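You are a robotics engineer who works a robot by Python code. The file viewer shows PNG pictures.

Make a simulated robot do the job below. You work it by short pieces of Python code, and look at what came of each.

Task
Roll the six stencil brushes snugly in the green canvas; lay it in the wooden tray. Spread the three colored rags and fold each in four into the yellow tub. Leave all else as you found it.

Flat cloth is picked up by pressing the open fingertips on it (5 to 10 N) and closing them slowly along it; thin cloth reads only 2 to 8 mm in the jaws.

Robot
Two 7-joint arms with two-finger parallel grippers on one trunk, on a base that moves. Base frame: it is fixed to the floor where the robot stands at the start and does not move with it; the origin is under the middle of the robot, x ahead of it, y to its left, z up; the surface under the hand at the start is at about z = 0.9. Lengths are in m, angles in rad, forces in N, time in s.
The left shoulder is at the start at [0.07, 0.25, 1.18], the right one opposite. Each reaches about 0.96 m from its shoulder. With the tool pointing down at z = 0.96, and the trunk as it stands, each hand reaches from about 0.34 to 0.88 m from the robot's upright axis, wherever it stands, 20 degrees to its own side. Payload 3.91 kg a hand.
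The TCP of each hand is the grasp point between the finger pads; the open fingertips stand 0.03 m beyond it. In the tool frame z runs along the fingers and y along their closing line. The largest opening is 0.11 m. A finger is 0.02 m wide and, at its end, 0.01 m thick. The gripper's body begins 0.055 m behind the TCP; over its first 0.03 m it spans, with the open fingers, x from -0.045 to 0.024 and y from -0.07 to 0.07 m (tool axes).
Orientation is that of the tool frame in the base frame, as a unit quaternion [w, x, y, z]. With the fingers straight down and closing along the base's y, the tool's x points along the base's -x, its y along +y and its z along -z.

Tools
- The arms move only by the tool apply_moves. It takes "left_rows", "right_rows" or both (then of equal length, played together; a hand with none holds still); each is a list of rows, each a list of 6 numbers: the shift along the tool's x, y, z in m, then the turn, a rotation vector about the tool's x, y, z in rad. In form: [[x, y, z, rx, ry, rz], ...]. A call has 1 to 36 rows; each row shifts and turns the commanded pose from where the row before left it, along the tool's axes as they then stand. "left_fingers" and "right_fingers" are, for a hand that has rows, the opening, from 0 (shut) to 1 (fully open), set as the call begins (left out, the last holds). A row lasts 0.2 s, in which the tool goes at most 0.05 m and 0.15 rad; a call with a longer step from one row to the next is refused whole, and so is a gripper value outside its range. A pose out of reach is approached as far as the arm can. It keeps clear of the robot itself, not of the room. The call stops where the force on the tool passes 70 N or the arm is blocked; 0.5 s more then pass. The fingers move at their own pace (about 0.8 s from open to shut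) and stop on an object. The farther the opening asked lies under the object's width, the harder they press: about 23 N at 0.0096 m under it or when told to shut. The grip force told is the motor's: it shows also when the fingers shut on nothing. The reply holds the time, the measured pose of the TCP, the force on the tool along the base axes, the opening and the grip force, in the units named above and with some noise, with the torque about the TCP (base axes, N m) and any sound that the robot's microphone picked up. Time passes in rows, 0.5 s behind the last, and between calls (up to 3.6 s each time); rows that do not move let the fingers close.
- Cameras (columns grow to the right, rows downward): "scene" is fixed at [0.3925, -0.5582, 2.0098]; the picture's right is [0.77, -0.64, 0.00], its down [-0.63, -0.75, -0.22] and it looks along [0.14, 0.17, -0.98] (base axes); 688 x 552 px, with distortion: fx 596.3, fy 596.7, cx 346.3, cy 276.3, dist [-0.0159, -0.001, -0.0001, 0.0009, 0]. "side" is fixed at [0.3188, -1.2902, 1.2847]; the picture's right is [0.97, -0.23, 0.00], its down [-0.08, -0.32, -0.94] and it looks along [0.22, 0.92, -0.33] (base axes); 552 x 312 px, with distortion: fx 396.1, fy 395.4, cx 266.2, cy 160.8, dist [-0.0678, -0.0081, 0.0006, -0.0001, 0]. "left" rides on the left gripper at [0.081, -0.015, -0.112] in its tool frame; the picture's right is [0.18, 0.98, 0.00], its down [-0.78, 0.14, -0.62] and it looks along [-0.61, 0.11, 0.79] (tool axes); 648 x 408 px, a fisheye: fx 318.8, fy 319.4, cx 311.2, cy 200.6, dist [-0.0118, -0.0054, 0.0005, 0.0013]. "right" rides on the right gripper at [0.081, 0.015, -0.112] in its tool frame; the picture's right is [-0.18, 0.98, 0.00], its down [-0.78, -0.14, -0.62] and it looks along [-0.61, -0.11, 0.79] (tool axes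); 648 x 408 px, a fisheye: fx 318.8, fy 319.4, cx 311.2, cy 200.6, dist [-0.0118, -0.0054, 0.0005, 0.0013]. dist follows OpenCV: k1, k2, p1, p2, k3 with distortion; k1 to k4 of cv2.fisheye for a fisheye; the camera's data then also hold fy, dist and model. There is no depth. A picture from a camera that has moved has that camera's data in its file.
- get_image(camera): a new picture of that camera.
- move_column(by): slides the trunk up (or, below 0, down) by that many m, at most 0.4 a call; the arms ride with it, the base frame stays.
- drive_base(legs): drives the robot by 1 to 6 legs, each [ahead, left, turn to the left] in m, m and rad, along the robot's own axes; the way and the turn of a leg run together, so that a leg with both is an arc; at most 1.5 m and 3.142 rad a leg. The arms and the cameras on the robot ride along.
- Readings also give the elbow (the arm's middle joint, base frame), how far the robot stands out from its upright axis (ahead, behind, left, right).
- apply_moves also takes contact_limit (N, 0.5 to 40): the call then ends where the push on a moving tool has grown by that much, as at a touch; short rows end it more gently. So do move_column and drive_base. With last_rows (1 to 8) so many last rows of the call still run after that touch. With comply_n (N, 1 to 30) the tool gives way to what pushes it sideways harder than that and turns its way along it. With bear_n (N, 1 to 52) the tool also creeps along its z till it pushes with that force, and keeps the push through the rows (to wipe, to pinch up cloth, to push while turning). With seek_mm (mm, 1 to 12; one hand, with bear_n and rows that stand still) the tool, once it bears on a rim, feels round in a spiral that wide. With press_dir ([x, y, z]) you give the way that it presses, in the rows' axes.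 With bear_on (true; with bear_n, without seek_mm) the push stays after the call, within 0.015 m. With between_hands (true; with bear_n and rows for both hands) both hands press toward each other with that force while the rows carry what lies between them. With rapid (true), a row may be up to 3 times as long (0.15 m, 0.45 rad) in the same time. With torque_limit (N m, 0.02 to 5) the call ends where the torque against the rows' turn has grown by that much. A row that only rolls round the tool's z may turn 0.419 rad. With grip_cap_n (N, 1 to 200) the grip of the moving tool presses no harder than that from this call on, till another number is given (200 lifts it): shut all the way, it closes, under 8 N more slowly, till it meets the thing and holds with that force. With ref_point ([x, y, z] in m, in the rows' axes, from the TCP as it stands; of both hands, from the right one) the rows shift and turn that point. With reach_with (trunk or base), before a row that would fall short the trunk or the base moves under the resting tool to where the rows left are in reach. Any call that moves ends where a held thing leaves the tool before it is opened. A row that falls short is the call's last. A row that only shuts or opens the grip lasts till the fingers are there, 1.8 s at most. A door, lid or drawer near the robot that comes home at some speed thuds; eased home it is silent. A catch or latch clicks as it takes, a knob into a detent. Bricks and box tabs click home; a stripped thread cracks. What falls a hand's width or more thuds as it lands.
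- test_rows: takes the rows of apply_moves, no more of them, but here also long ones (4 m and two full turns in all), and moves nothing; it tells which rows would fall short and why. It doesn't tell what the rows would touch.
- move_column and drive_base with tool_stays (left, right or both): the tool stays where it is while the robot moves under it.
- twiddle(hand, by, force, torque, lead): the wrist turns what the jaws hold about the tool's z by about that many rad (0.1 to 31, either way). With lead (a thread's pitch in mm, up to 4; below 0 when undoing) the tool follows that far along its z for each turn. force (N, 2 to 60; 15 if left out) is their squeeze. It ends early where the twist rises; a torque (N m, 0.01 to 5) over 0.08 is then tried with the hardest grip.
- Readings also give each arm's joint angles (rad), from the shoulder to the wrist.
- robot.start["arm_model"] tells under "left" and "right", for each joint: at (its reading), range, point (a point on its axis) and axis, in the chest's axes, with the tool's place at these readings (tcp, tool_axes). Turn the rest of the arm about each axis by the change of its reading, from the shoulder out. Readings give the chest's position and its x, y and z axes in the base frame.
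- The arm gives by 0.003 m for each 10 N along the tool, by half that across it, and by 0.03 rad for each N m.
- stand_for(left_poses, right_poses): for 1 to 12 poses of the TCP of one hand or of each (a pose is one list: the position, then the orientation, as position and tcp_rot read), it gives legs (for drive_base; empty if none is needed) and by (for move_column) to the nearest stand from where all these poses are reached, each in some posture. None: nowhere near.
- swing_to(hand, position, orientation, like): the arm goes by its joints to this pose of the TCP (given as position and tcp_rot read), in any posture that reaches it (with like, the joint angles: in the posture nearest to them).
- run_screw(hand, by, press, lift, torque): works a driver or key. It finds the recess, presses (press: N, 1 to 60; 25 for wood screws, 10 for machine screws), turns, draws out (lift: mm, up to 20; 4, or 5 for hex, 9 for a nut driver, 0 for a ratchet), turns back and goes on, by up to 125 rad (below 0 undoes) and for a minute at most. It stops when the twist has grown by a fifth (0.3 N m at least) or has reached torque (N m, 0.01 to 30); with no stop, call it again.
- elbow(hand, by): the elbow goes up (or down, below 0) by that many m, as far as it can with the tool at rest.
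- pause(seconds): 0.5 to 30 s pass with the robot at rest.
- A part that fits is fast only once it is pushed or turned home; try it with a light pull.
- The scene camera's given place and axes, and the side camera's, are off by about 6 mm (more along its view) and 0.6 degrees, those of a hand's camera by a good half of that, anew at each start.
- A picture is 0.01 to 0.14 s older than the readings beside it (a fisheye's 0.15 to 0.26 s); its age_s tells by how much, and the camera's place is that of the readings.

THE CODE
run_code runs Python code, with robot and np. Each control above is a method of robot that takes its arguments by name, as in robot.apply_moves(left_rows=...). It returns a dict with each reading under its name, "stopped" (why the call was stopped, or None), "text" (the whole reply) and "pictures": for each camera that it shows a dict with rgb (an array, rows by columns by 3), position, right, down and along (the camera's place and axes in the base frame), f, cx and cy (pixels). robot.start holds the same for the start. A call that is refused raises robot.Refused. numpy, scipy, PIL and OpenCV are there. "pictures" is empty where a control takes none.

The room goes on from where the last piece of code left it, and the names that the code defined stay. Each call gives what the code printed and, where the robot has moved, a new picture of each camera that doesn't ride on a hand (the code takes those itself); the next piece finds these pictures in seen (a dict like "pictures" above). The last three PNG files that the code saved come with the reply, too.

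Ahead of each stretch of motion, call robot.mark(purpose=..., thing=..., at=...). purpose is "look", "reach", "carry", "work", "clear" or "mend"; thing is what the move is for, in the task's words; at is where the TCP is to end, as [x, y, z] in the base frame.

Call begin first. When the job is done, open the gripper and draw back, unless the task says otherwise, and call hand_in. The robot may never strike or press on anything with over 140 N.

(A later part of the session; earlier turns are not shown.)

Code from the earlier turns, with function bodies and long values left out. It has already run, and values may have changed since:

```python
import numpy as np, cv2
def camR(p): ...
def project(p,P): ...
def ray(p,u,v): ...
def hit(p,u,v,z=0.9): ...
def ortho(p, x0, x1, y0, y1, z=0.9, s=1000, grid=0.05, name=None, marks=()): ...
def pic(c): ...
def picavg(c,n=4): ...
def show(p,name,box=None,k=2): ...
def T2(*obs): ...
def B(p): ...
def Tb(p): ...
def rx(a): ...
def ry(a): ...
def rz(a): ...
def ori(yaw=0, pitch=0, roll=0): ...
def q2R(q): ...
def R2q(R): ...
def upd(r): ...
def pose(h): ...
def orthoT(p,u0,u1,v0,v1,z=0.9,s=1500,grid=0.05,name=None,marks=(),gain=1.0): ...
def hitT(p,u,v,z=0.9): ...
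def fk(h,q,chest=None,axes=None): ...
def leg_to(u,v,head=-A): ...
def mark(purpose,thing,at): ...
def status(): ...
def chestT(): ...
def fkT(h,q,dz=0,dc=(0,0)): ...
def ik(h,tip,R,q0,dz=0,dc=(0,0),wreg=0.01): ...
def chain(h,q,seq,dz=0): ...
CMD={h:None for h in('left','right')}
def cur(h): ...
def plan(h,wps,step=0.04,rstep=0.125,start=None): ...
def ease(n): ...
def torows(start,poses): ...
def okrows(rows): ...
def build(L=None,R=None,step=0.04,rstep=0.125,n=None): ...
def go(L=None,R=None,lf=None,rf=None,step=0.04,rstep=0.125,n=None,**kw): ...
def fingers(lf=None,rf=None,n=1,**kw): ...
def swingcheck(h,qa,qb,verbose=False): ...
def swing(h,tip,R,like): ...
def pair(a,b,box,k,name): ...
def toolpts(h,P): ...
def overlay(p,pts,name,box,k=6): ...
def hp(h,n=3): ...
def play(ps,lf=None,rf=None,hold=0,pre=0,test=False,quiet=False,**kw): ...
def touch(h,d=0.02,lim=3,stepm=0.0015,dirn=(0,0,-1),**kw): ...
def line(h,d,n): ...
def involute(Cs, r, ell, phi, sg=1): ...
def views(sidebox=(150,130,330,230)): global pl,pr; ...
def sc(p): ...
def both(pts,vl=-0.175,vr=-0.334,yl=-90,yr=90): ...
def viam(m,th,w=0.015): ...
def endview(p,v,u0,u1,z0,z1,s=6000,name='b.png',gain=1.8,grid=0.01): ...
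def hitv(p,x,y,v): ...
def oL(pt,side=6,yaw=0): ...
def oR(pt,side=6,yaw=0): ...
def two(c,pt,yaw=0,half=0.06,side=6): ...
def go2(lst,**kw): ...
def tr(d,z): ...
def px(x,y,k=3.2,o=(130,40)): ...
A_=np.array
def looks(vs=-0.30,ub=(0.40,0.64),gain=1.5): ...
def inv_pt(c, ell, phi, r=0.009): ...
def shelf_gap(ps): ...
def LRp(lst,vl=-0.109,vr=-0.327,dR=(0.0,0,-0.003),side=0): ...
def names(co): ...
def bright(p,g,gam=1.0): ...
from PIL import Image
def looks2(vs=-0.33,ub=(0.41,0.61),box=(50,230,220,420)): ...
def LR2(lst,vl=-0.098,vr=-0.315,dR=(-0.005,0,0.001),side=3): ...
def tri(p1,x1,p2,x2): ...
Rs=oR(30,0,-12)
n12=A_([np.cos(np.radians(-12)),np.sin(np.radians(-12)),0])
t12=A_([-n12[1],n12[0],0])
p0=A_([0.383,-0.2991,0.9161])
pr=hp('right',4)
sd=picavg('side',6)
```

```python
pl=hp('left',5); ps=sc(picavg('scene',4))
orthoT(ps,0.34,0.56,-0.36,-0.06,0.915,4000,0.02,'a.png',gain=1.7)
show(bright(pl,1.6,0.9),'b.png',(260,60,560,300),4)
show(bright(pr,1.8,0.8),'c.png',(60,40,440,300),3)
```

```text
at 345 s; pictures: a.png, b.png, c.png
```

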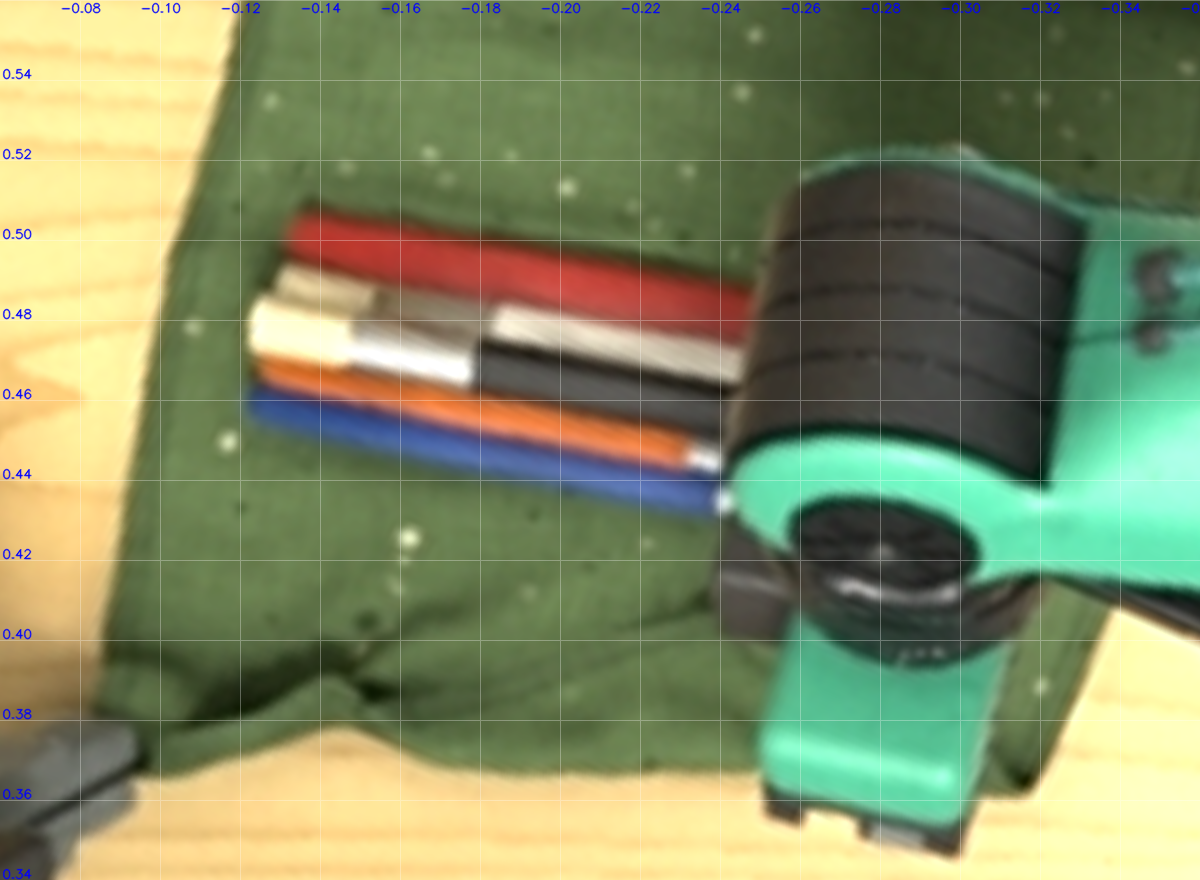

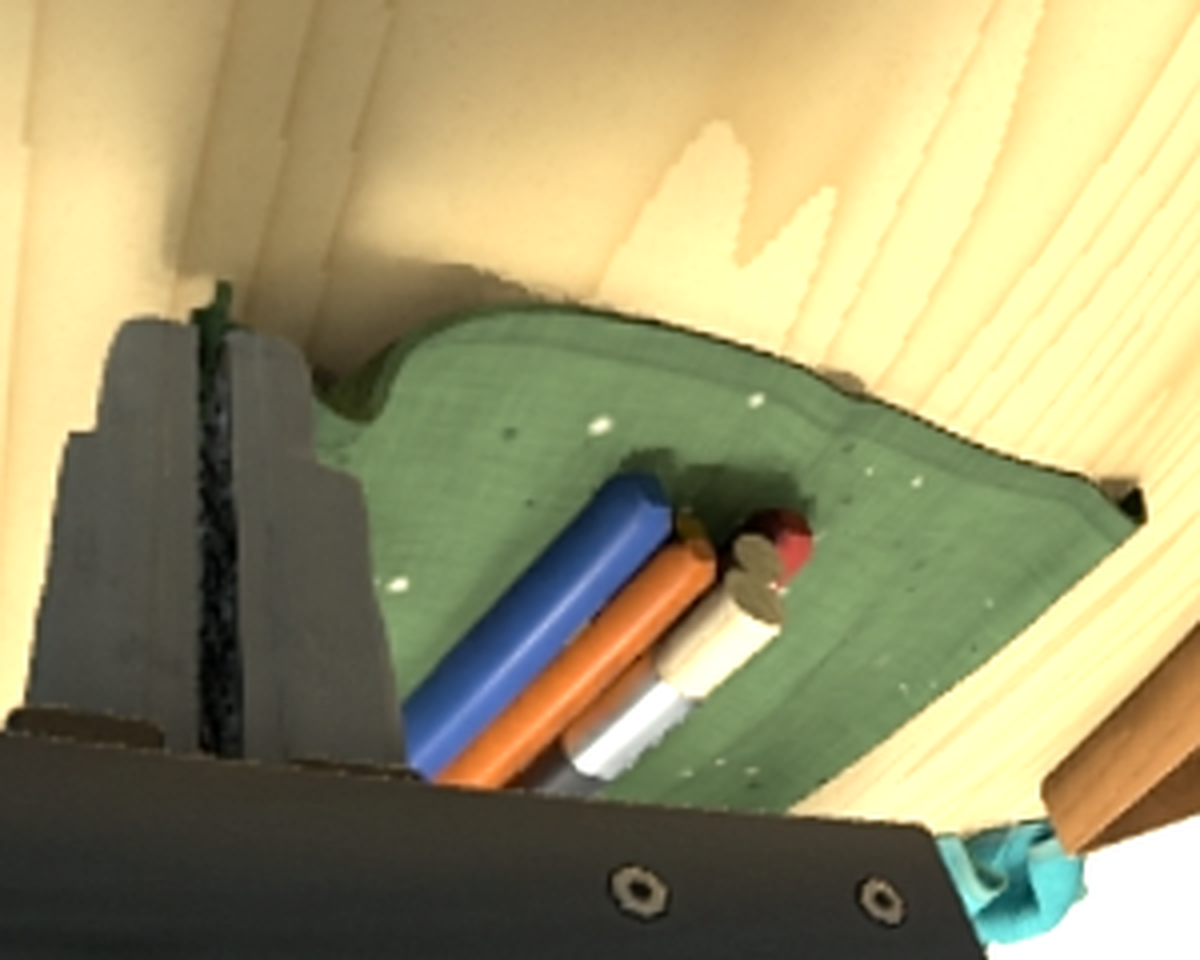

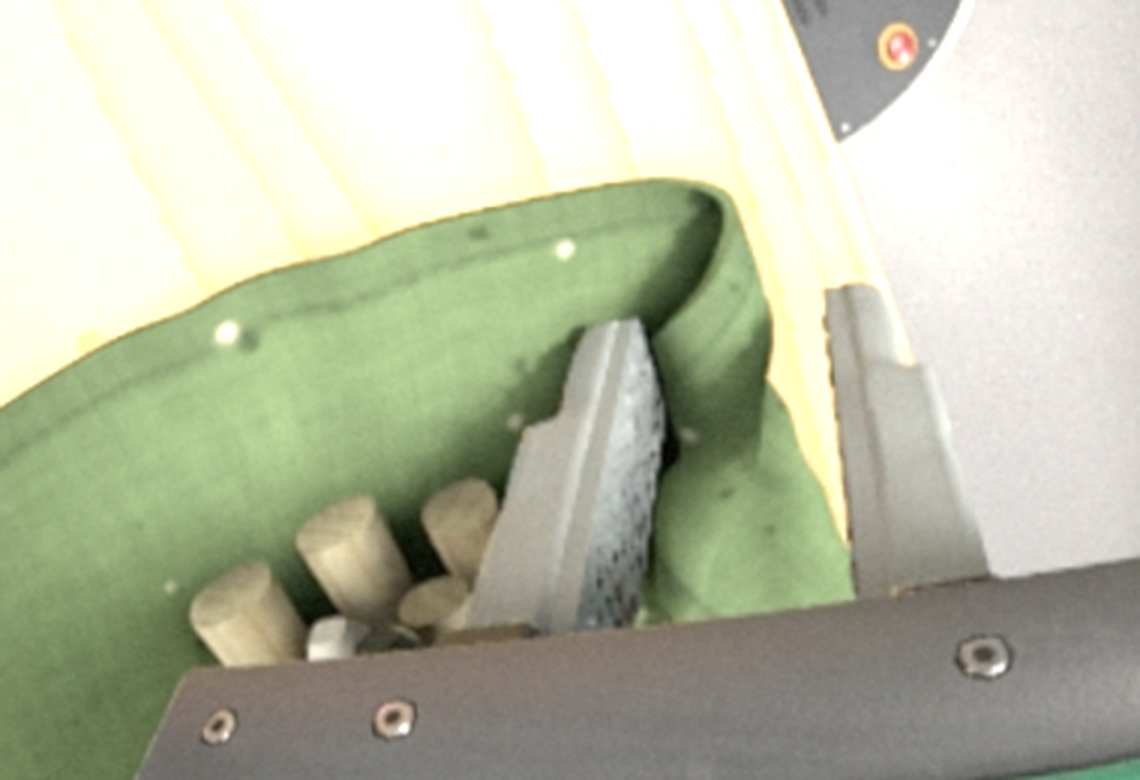

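```python
CMD['right']=None
p,R=cur('right')
cin=p+0.015*(n12*np.cos(np.radians(30))-A_([0,0,np.sin(np.radians(30))]))
cin[2]=0.9078
R15=oR(14,0,-12); y15=n12*np.cos(np.radians(14))-A_([0,0,np.sin(np.radians(14))])
c=cin-0.017*y15
print(cin.round(4),c.round(4))
go(R=[(c,R15)],rf=0.034,rstep=0.08,hold=0)
CMD['right']=(c,R15)
play({'right':line('right',y15*0.003,5)},rf=0,grip_cap_n=14,hold=2)
pr=hp('right',4); sd=picavg('side',6)
endview(sd,-0.31,0.34,0.52,0.885,0.99,s=6000,name='b.png')
show(bright(pr,1.6,0.85),'c.png',(140,40,440,260),4)
```

```text
[ 0.3804 -0.2957  0.9078] [ 0.3643 -0.2922  0.9119]
right tip [ 0.3646 -0.2919  0.9118] err [ 0.4  0.3 -0.1] [ 0.1 -0.2 -0.2] F [-1.   0.4  0.5] w 0.0338 gf 0.0
right tip [ 0.3674 -0.2928  0.9109] err [ 0.3  0.  -0.3] [-0.1  0.2 -0.2] F [-0.5  0.4  0.6] w 0.0029 gf 14.0
at 349 s; pictures: scene, side, b.png, c.png
```

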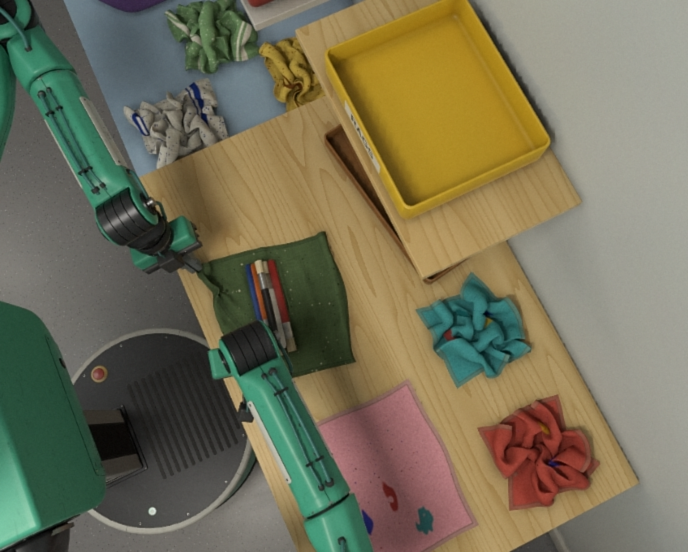

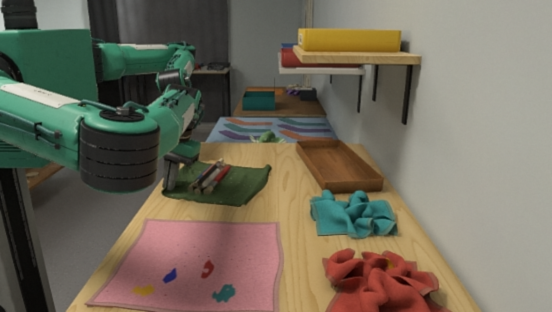

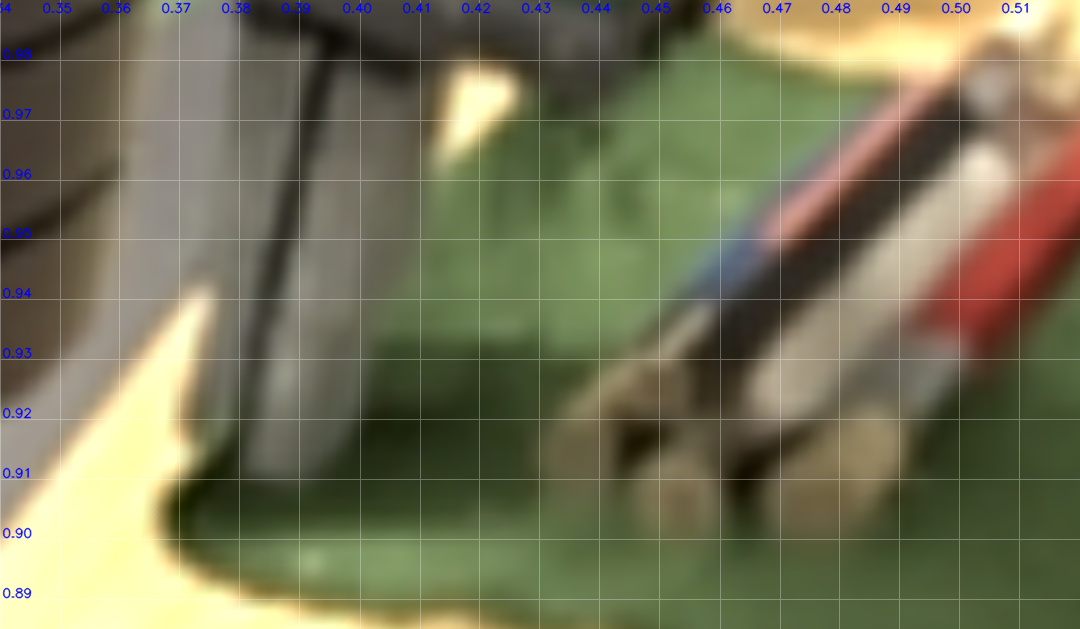

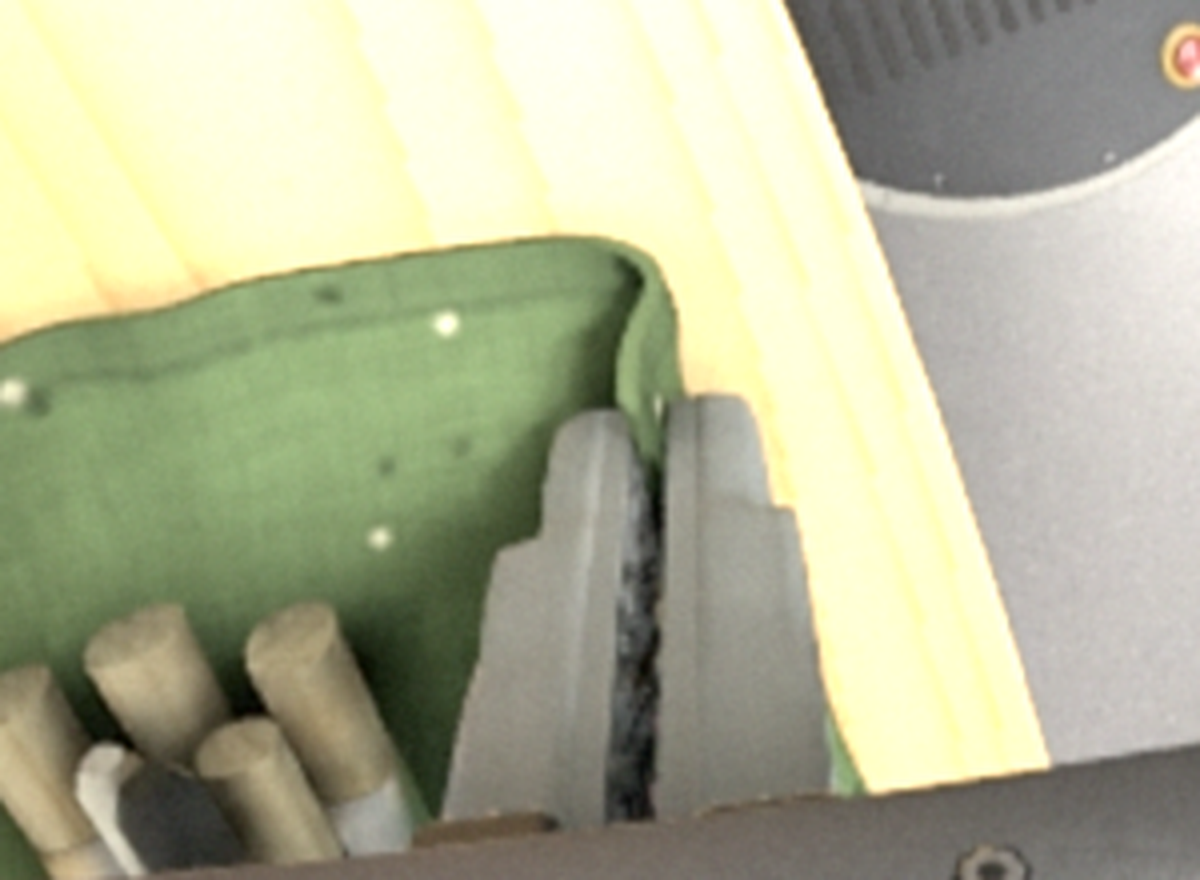

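```python
YAW=-11
nn=A_([np.cos(np.radians(YAW)),np.sin(np.radians(YAW)),0]); tt=A_([-nn[1],nn[0],0])
O=A_([0.423,-0.29,0.909]); DL=A_([0.003,0,0.003])
def PP(d,t,z,left=False): return O+nn*d+tt*t+[0,0,z]+(DL if left else 0)
def invol(L,phi):
    circ=[((0,0),0.009),((0.011,0.012),0.008),((0.023,0.019),0.009)]
    # wrap over the hull of the circles, phi from -90 (lying back) on
    ph=-90.;ln=L;prev=np.array([0,-0.009])
    for a in np.linspace(-90,phi,200)[1:]:
        nrm=np.array([-np.cos(np.radians(a)),np.sin(np.radians(a))])
        k=np.argmax([np.dot(c,nrm)+r if (i==0 or a>0) else -9 for i,(c,r) in enumerate(circ)])
        tp=np.array(circ[k][0])+circ[k][1]*nrm
        ln-=np.linalg.norm(tp-prev);prev=tp
    return prev+ln*np.array([np.sin(np.radians(phi)),np.cos(np.radians(phi))])
phis=[-58,-40,-20,0,20,40,60,80,95]
pitL=[-9,-7,-3,3,10,18,26,33,38]; pitR=[10,6,5,7,12,18,26,33,38]
tR=np.linspace(-0.018,-0.037,5).tolist()+[-0.037]*4
sL=np.linspace(12,3,9); yL=np.linspace(-1,-11,9)
Lw=[];Rw=[]
for i,ph in enumerate(phis):
    a=invol(0.097,ph);b=invol(0.075,ph-(8 if i<2 else 0))
    Lw.append((PP(a[0],0.188,a[1],True),oL(pitL[i],sL[i],yL[i])));Rw.append((PP(b[0],tR[i],b[1]),oR(pitR[i],min(i,3),-11.5)))
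    print(ph,a.round(3),b.round(3),Lw[-1][0].round(3),Rw[-1][0].round(3))
CMD['left']=CMD['right']=None
go(L=Lw,R=Rw,step=0.016,test=True)
```

```text
-58 [-0.083  0.041] [-0.069  0.021] [ 0.381 -0.09   0.953] [ 0.352 -0.295  0.93 ]
-40 [-0.064  0.063] [-0.057  0.039] [ 0.399 -0.093  0.975] [ 0.363 -0.301  0.948]
-20 [-0.038  0.078] [-0.03   0.057] [ 0.425 -0.098  0.99 ] [ 0.388 -0.311  0.966]
0 [-0.009  0.083] [-0.009  0.061] [ 0.453 -0.104  0.995] [ 0.408 -0.32   0.97 ]
20 [0.019 0.078] [0.011 0.057] [ 0.48  -0.109  0.99 ] [ 0.427 -0.328  0.966]
40 [0.042 0.064] [0.028 0.048] [ 0.503 -0.114  0.976] [ 0.444 -0.332  0.957]
60 [0.056 0.049] [0.037 0.038] [ 0.517 -0.116  0.961] [ 0.452 -0.333  0.947]
80 [0.061 0.035] [0.04  0.031] [ 0.522 -0.117  0.947] [ 0.455 -0.334  0.94 ]
95 [0.062 0.025] [0.04  0.027] [ 0.522 -0.117  0.937] [ 0.455 -0.334  0.936]
every row is in reach
at 349 s; pictures: scene, side
```

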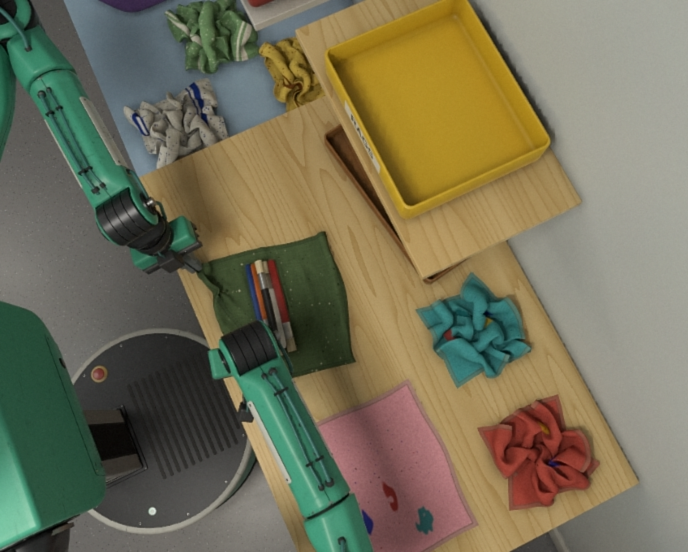

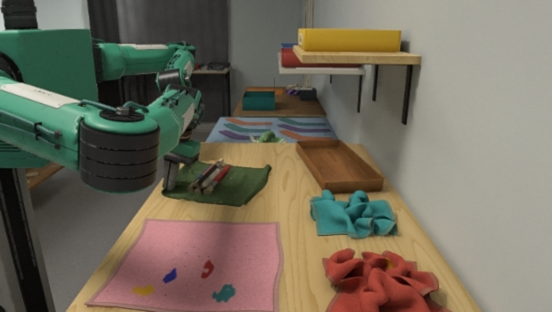

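```python
Rw[0]=(PP(-0.056,-0.018,0.021),Rw[0][1]); Rw[1]=(PP(-0.047,-0.023,0.040),Rw[1][1])
mark('work','green canvas',[0.455,-0.334,0.96])
go(L=Lw[:5],R=Rw[:5],step=0.016)
pl,pr,sd,ps=looks2(vs=-0.33,ub=(0.36,0.56),box=(20,300,150,480))
```

```text
left tip [ 0.4809 -0.1089  0.9891] err [ 0.6  0.2 -0.9] [ 0.1  0.1 -0. ] F [-0.3 -0.6  0. ] w 0.0022 gf 14.4
right tip [ 0.4273 -0.3279  0.9669] err [0.2 0.5 0.6] [ 0.1 -0.3 -0. ] F [-0.3  0.4  0.7] w 0.0029 gf 14.7
at 352 s; pictures: scene, side, a.png, b.png, c.png
```

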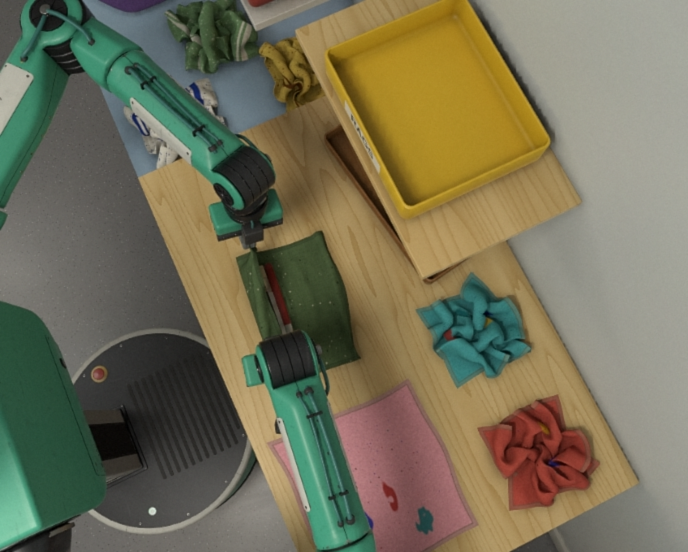

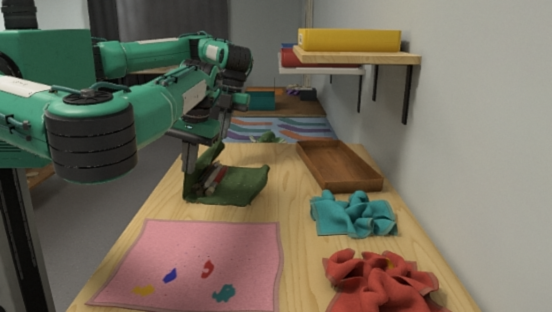

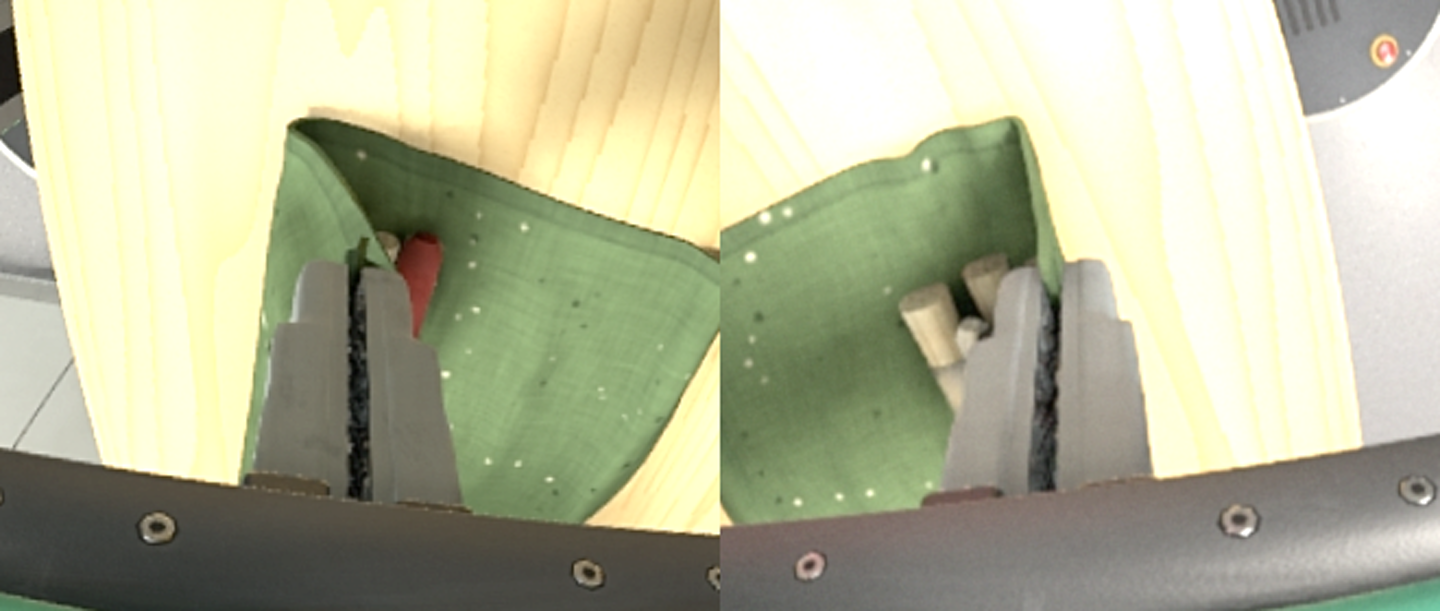

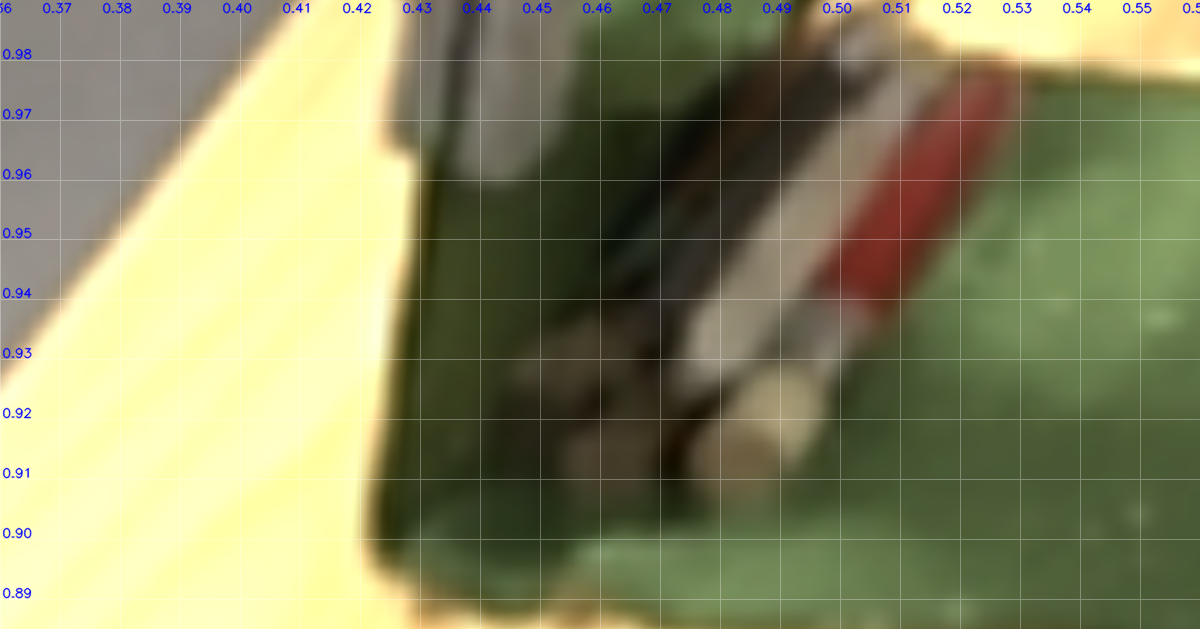

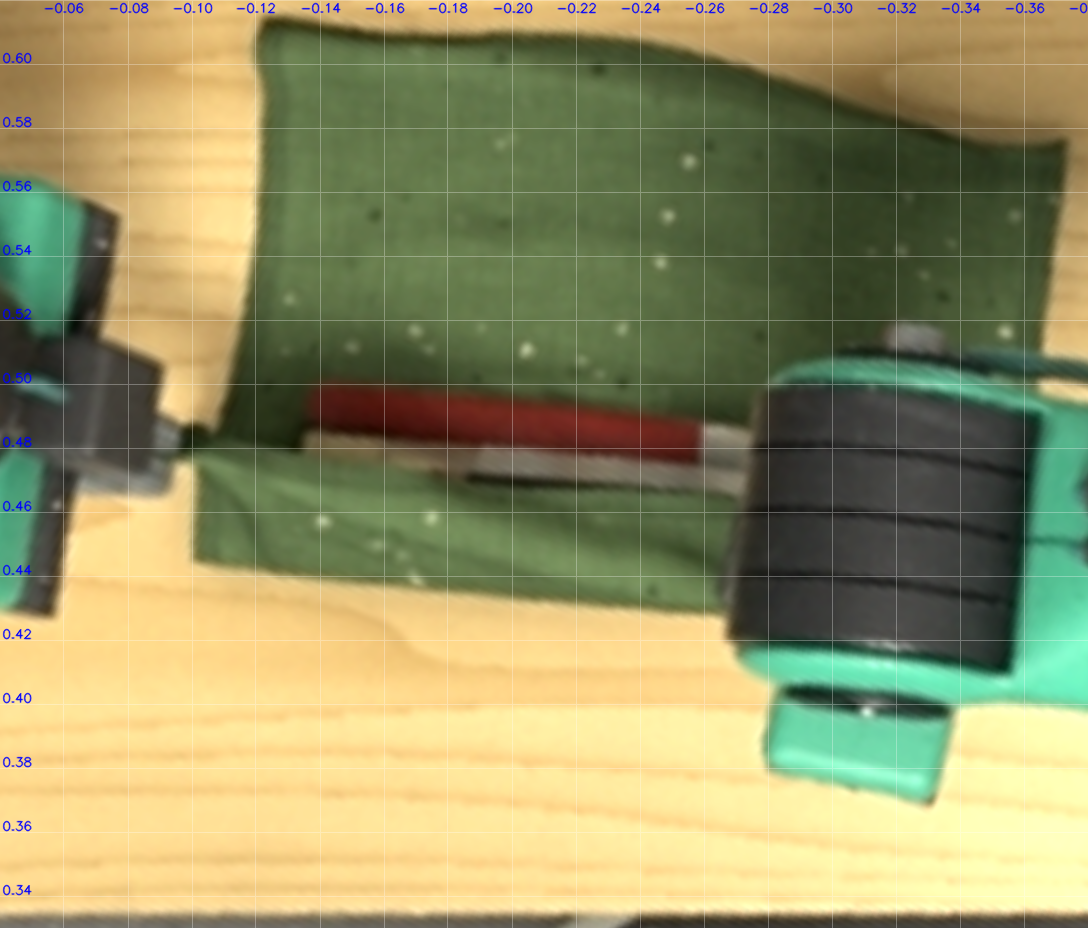

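```python
YAW=-5.5
nn=A_([np.cos(np.radians(YAW)),np.sin(np.radians(YAW)),0]); tt=A_([-nn[1],nn[0],0])
O=A_([0.431,-0.29,0.909])
Lw=[];Rw=[]
for ph,pt in zip([40,60,80,95,105],[17,25,32,37,39]):
    a=invol(0.100,ph);b=invol(0.072,min(ph,95))
    Lw.append((PP(a[0],0.184,a[1],True),oL(pt,4,-6)));Rw.append((PP(b[0],-0.038,b[1]),oR(pt,3,-8)))
    print(ph,a.round(3),b.round(3),Lw[-1][0].round(3),Rw[-1][0].round(3))
go(L=Lw,R=Rw,step=0.014)
pl,pr,sd,ps=looks2(vs=-0.33,ub=(0.38,0.58),box=(20,300,150,480))
```

```text
40 [0.044 0.067] [0.026 0.045] [ 0.496 -0.111  0.979] [ 0.453 -0.33   0.954]
60 [0.059 0.05 ] [0.035 0.036] [ 0.51  -0.112  0.962] [ 0.462 -0.331  0.945]
80 [0.064 0.035] [0.037 0.031] [ 0.515 -0.113  0.947] [ 0.464 -0.331  0.94 ]
95 [0.065 0.024] [0.037 0.027] [ 0.516 -0.113  0.936] [ 0.464 -0.331  0.936]
105 [0.063 0.017] [0.037 0.027] [ 0.515 -0.113  0.929] [ 0.464 -0.331  0.936]
left tip [ 0.5145 -0.1131  0.9303] err [-0.3 -0.2  0.8] [ 0.2 -0.   0.1] F [-0.3 -0.4  0.4] w 0.0022 gf 14.5
right tip [ 0.4632 -0.3317  0.9362] err [-0.8 -0.3  0.4] [ 0.  -0.   0.1] F [-0.4  1.   0.9] w 0.0029 gf 13.7
at 354 s; pictures: scene, side, a.png, b.png, c.png
```

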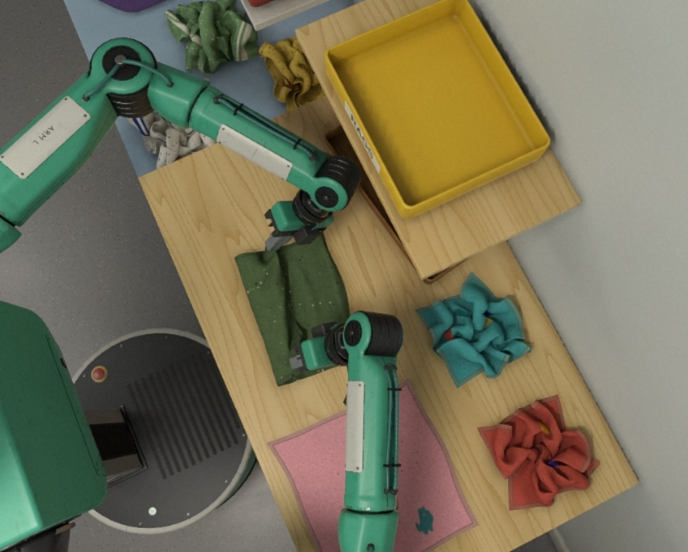

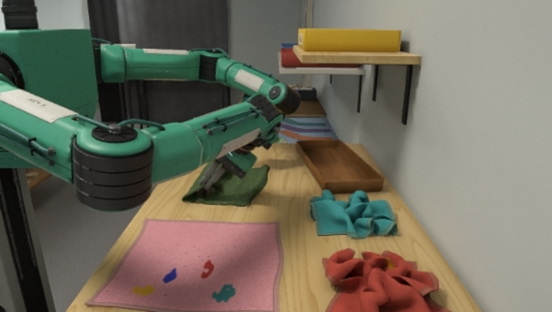

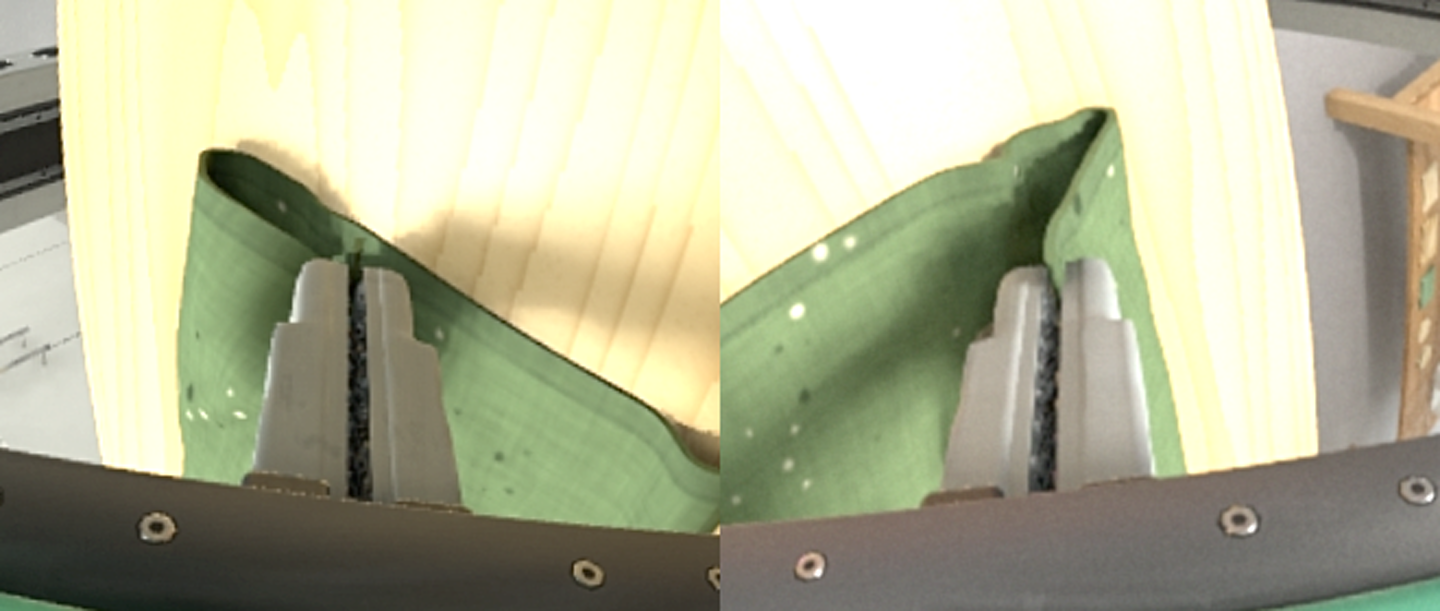

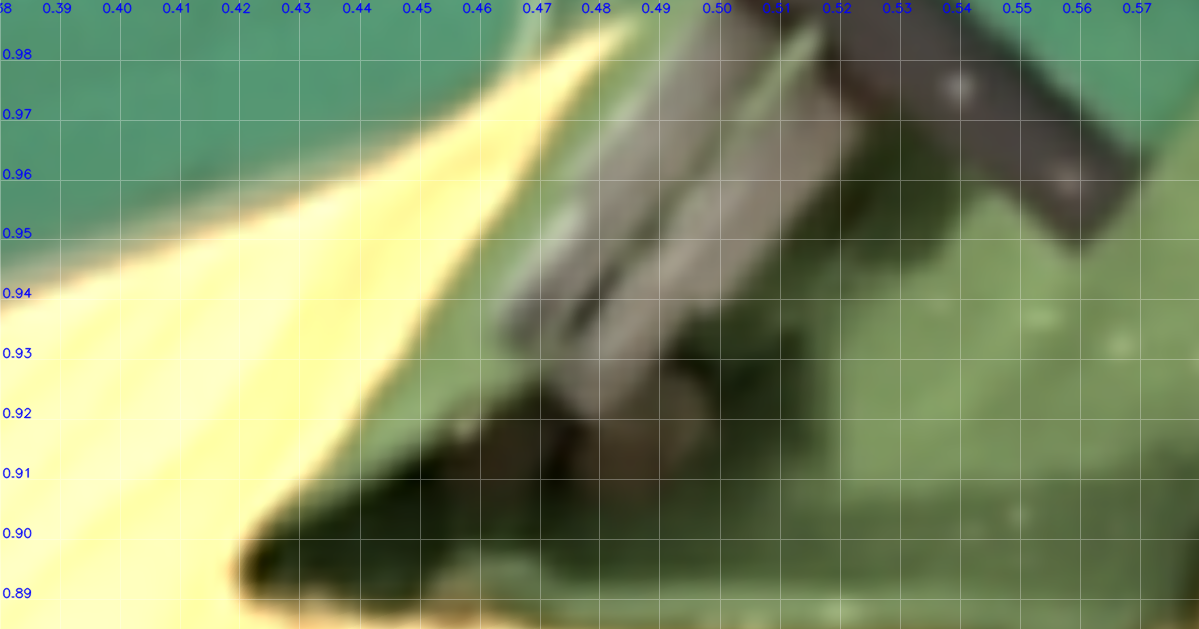

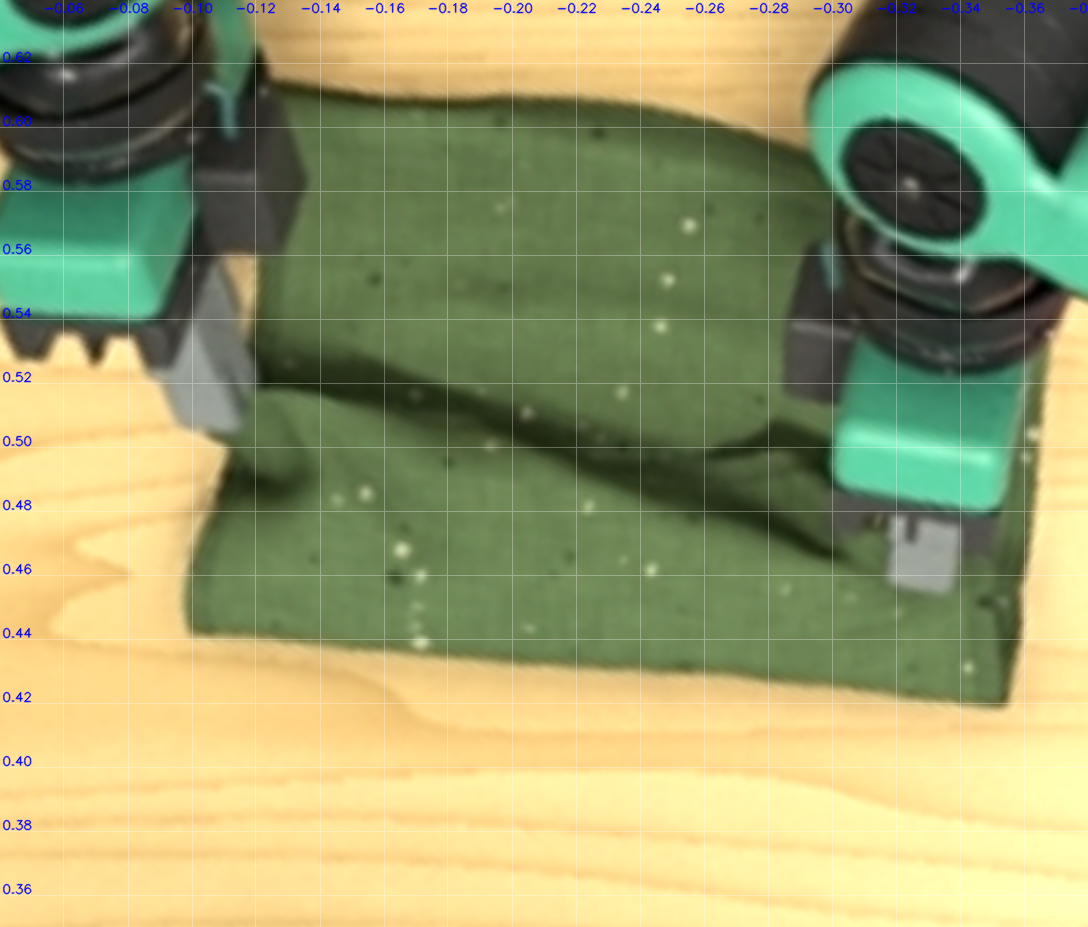

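```python
CMD['left']=CMD['right']=None
pL,RL=cur('left');pR,RR=cur('right')
mark('reach','green canvas',[0.57,-0.35,0.975])
Lw=[(pL+nn*0.022+[0,0,0.008],RL),(A_([0.565,-0.125,0.958]),oL(18,4,-5)),(A_([0.597,-0.138,0.960]),oL(-6,3,-3))]
Rw=[(pR+nn*0.024+[0,0,0.006],RR),(A_([0.525,-0.343,0.958]),oR(18,3,-8)),(A_([0.563,-0.352,0.957]),oR(-4,3,-7))]
print(shelf_gap(Lw),shelf_gap(Rw))
go(L=Lw,R=Rw,lf=0.018,rf=0.018,pre=2,step=0.02)
pl=hp('left',5);pr=hp('right',5);sd=picavg('side',6);ps=sc(picavg('scene',4))
Image.fromarray(cv2.resize(np.hstack([bright(pl,1.6,0.85)['rgb'][10:300,120:520],bright(pr,1.6,0.85)['rgb'][10:300,120:520]]),None,fx=1.9,fy=1.9,interpolation=cv2.INTER_CUBIC)).save('a.png')
endview(sd,-0.36,0.40,0.66,0.885,1.01,s=5000,name='b.png')
orthoT(ps,0.38,0.66,-0.40,-0.06,0.91,3200,0.02,'c.png',gain=1.6)
```

```text
[0.098 0.065 0.114] [0.113 0.103 0.142]
left tip [ 0.5975 -0.1386  0.9606] err [ 0.5 -0.6  0.6] [-0.4  0.2 -0.1] F [-0.1 -0.   0.2] w 0.0182 gf 0.2
right tip [ 0.5632 -0.3517  0.9574] err [0.2 0.3 0.4] [-0.3 -0.1  0. ] F [-0.5  0.1  0.2] w 0.0178 gf 0.1
at 357 s; pictures: scene, side, a.png, b.png, c.png
```

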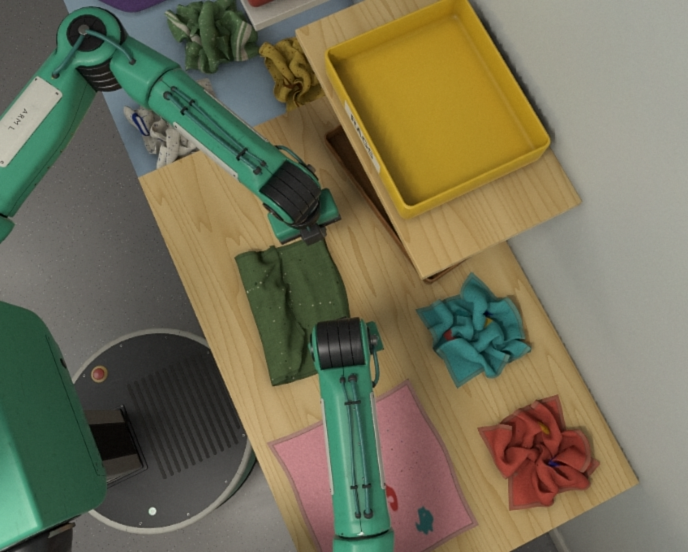

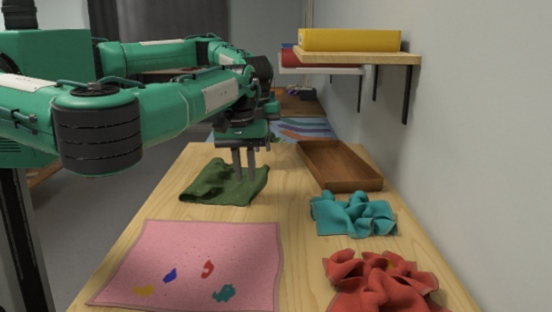

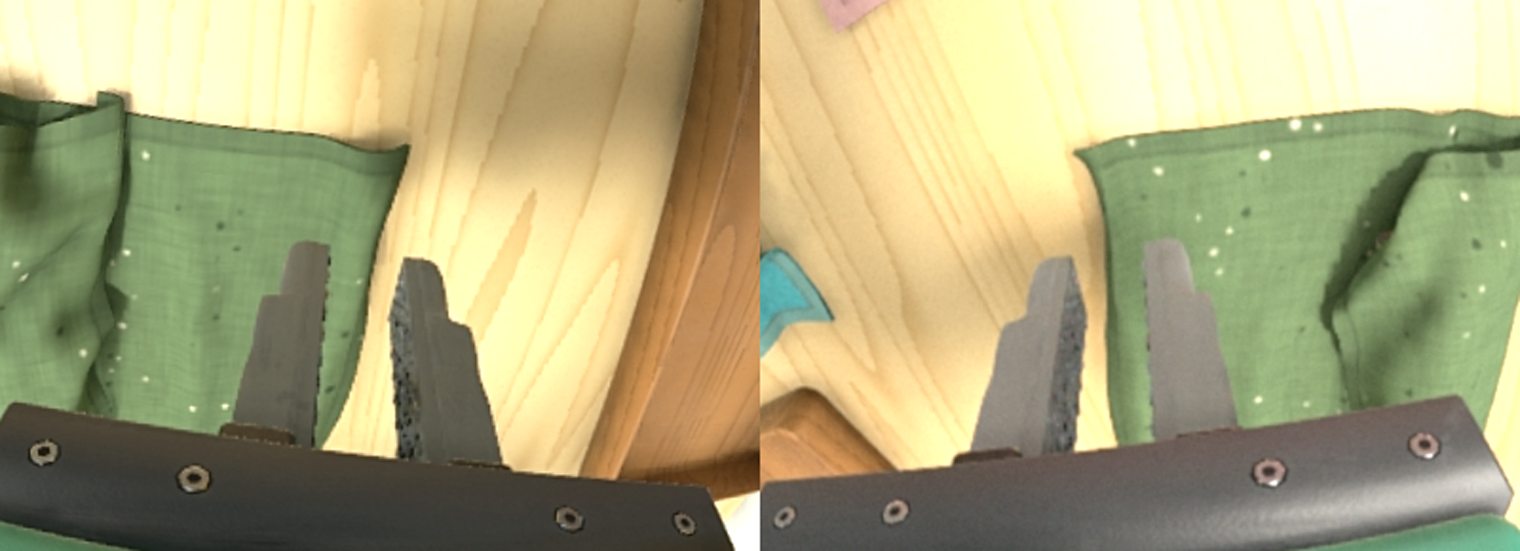

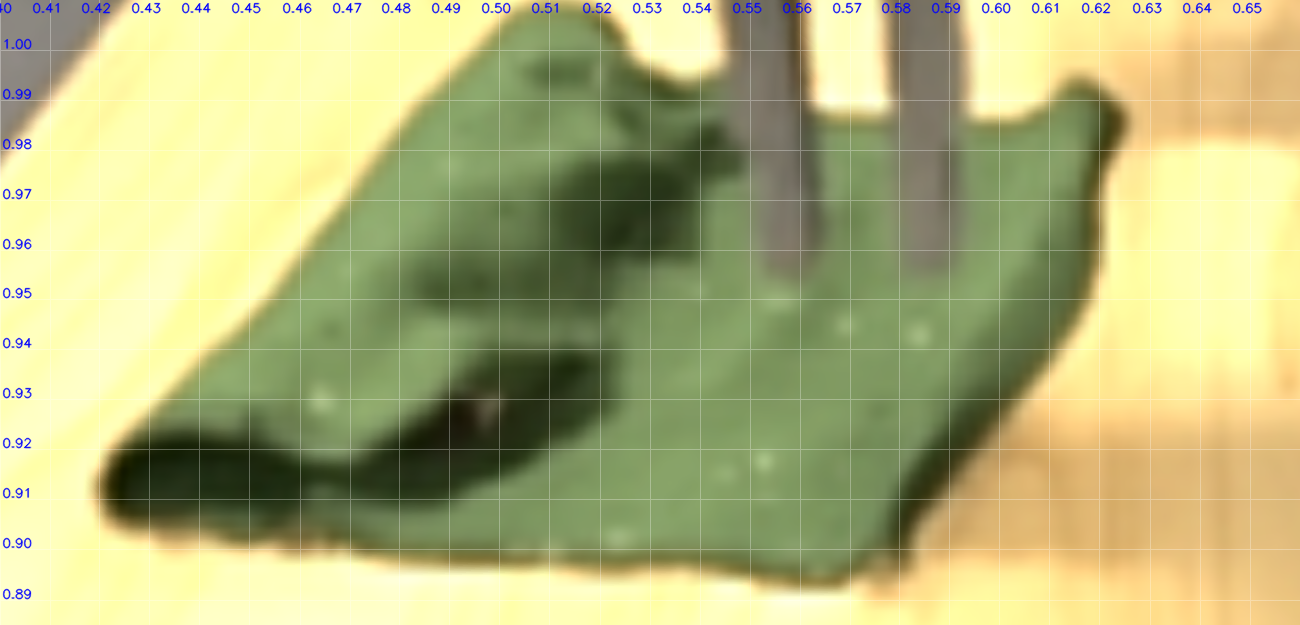

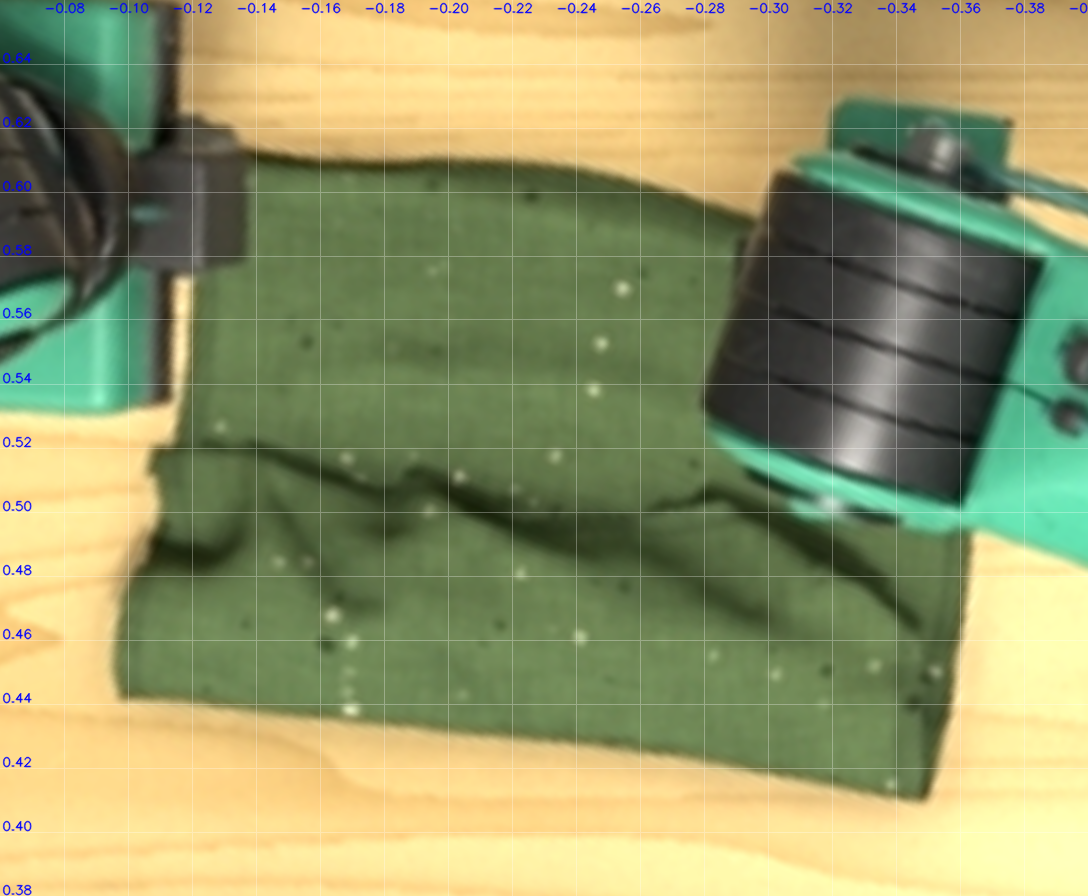

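```python
orthoT(pl,0.52,0.66,-0.22,-0.08,0.909,5500,0.01,'a.png',gain=1.5)
orthoT(pr,0.48,0.62,-0.41,-0.27,0.906,5500,0.01,'b.png',gain=1.5)
print(Tb(pl['position']),Tb(pr['position']))
```

```text
[ 0.57341992 -0.047748    1.0954    ] [ 0.52826809 -0.43550406  1.0936    ]
at 357 s; pictures: a.png, b.png
```

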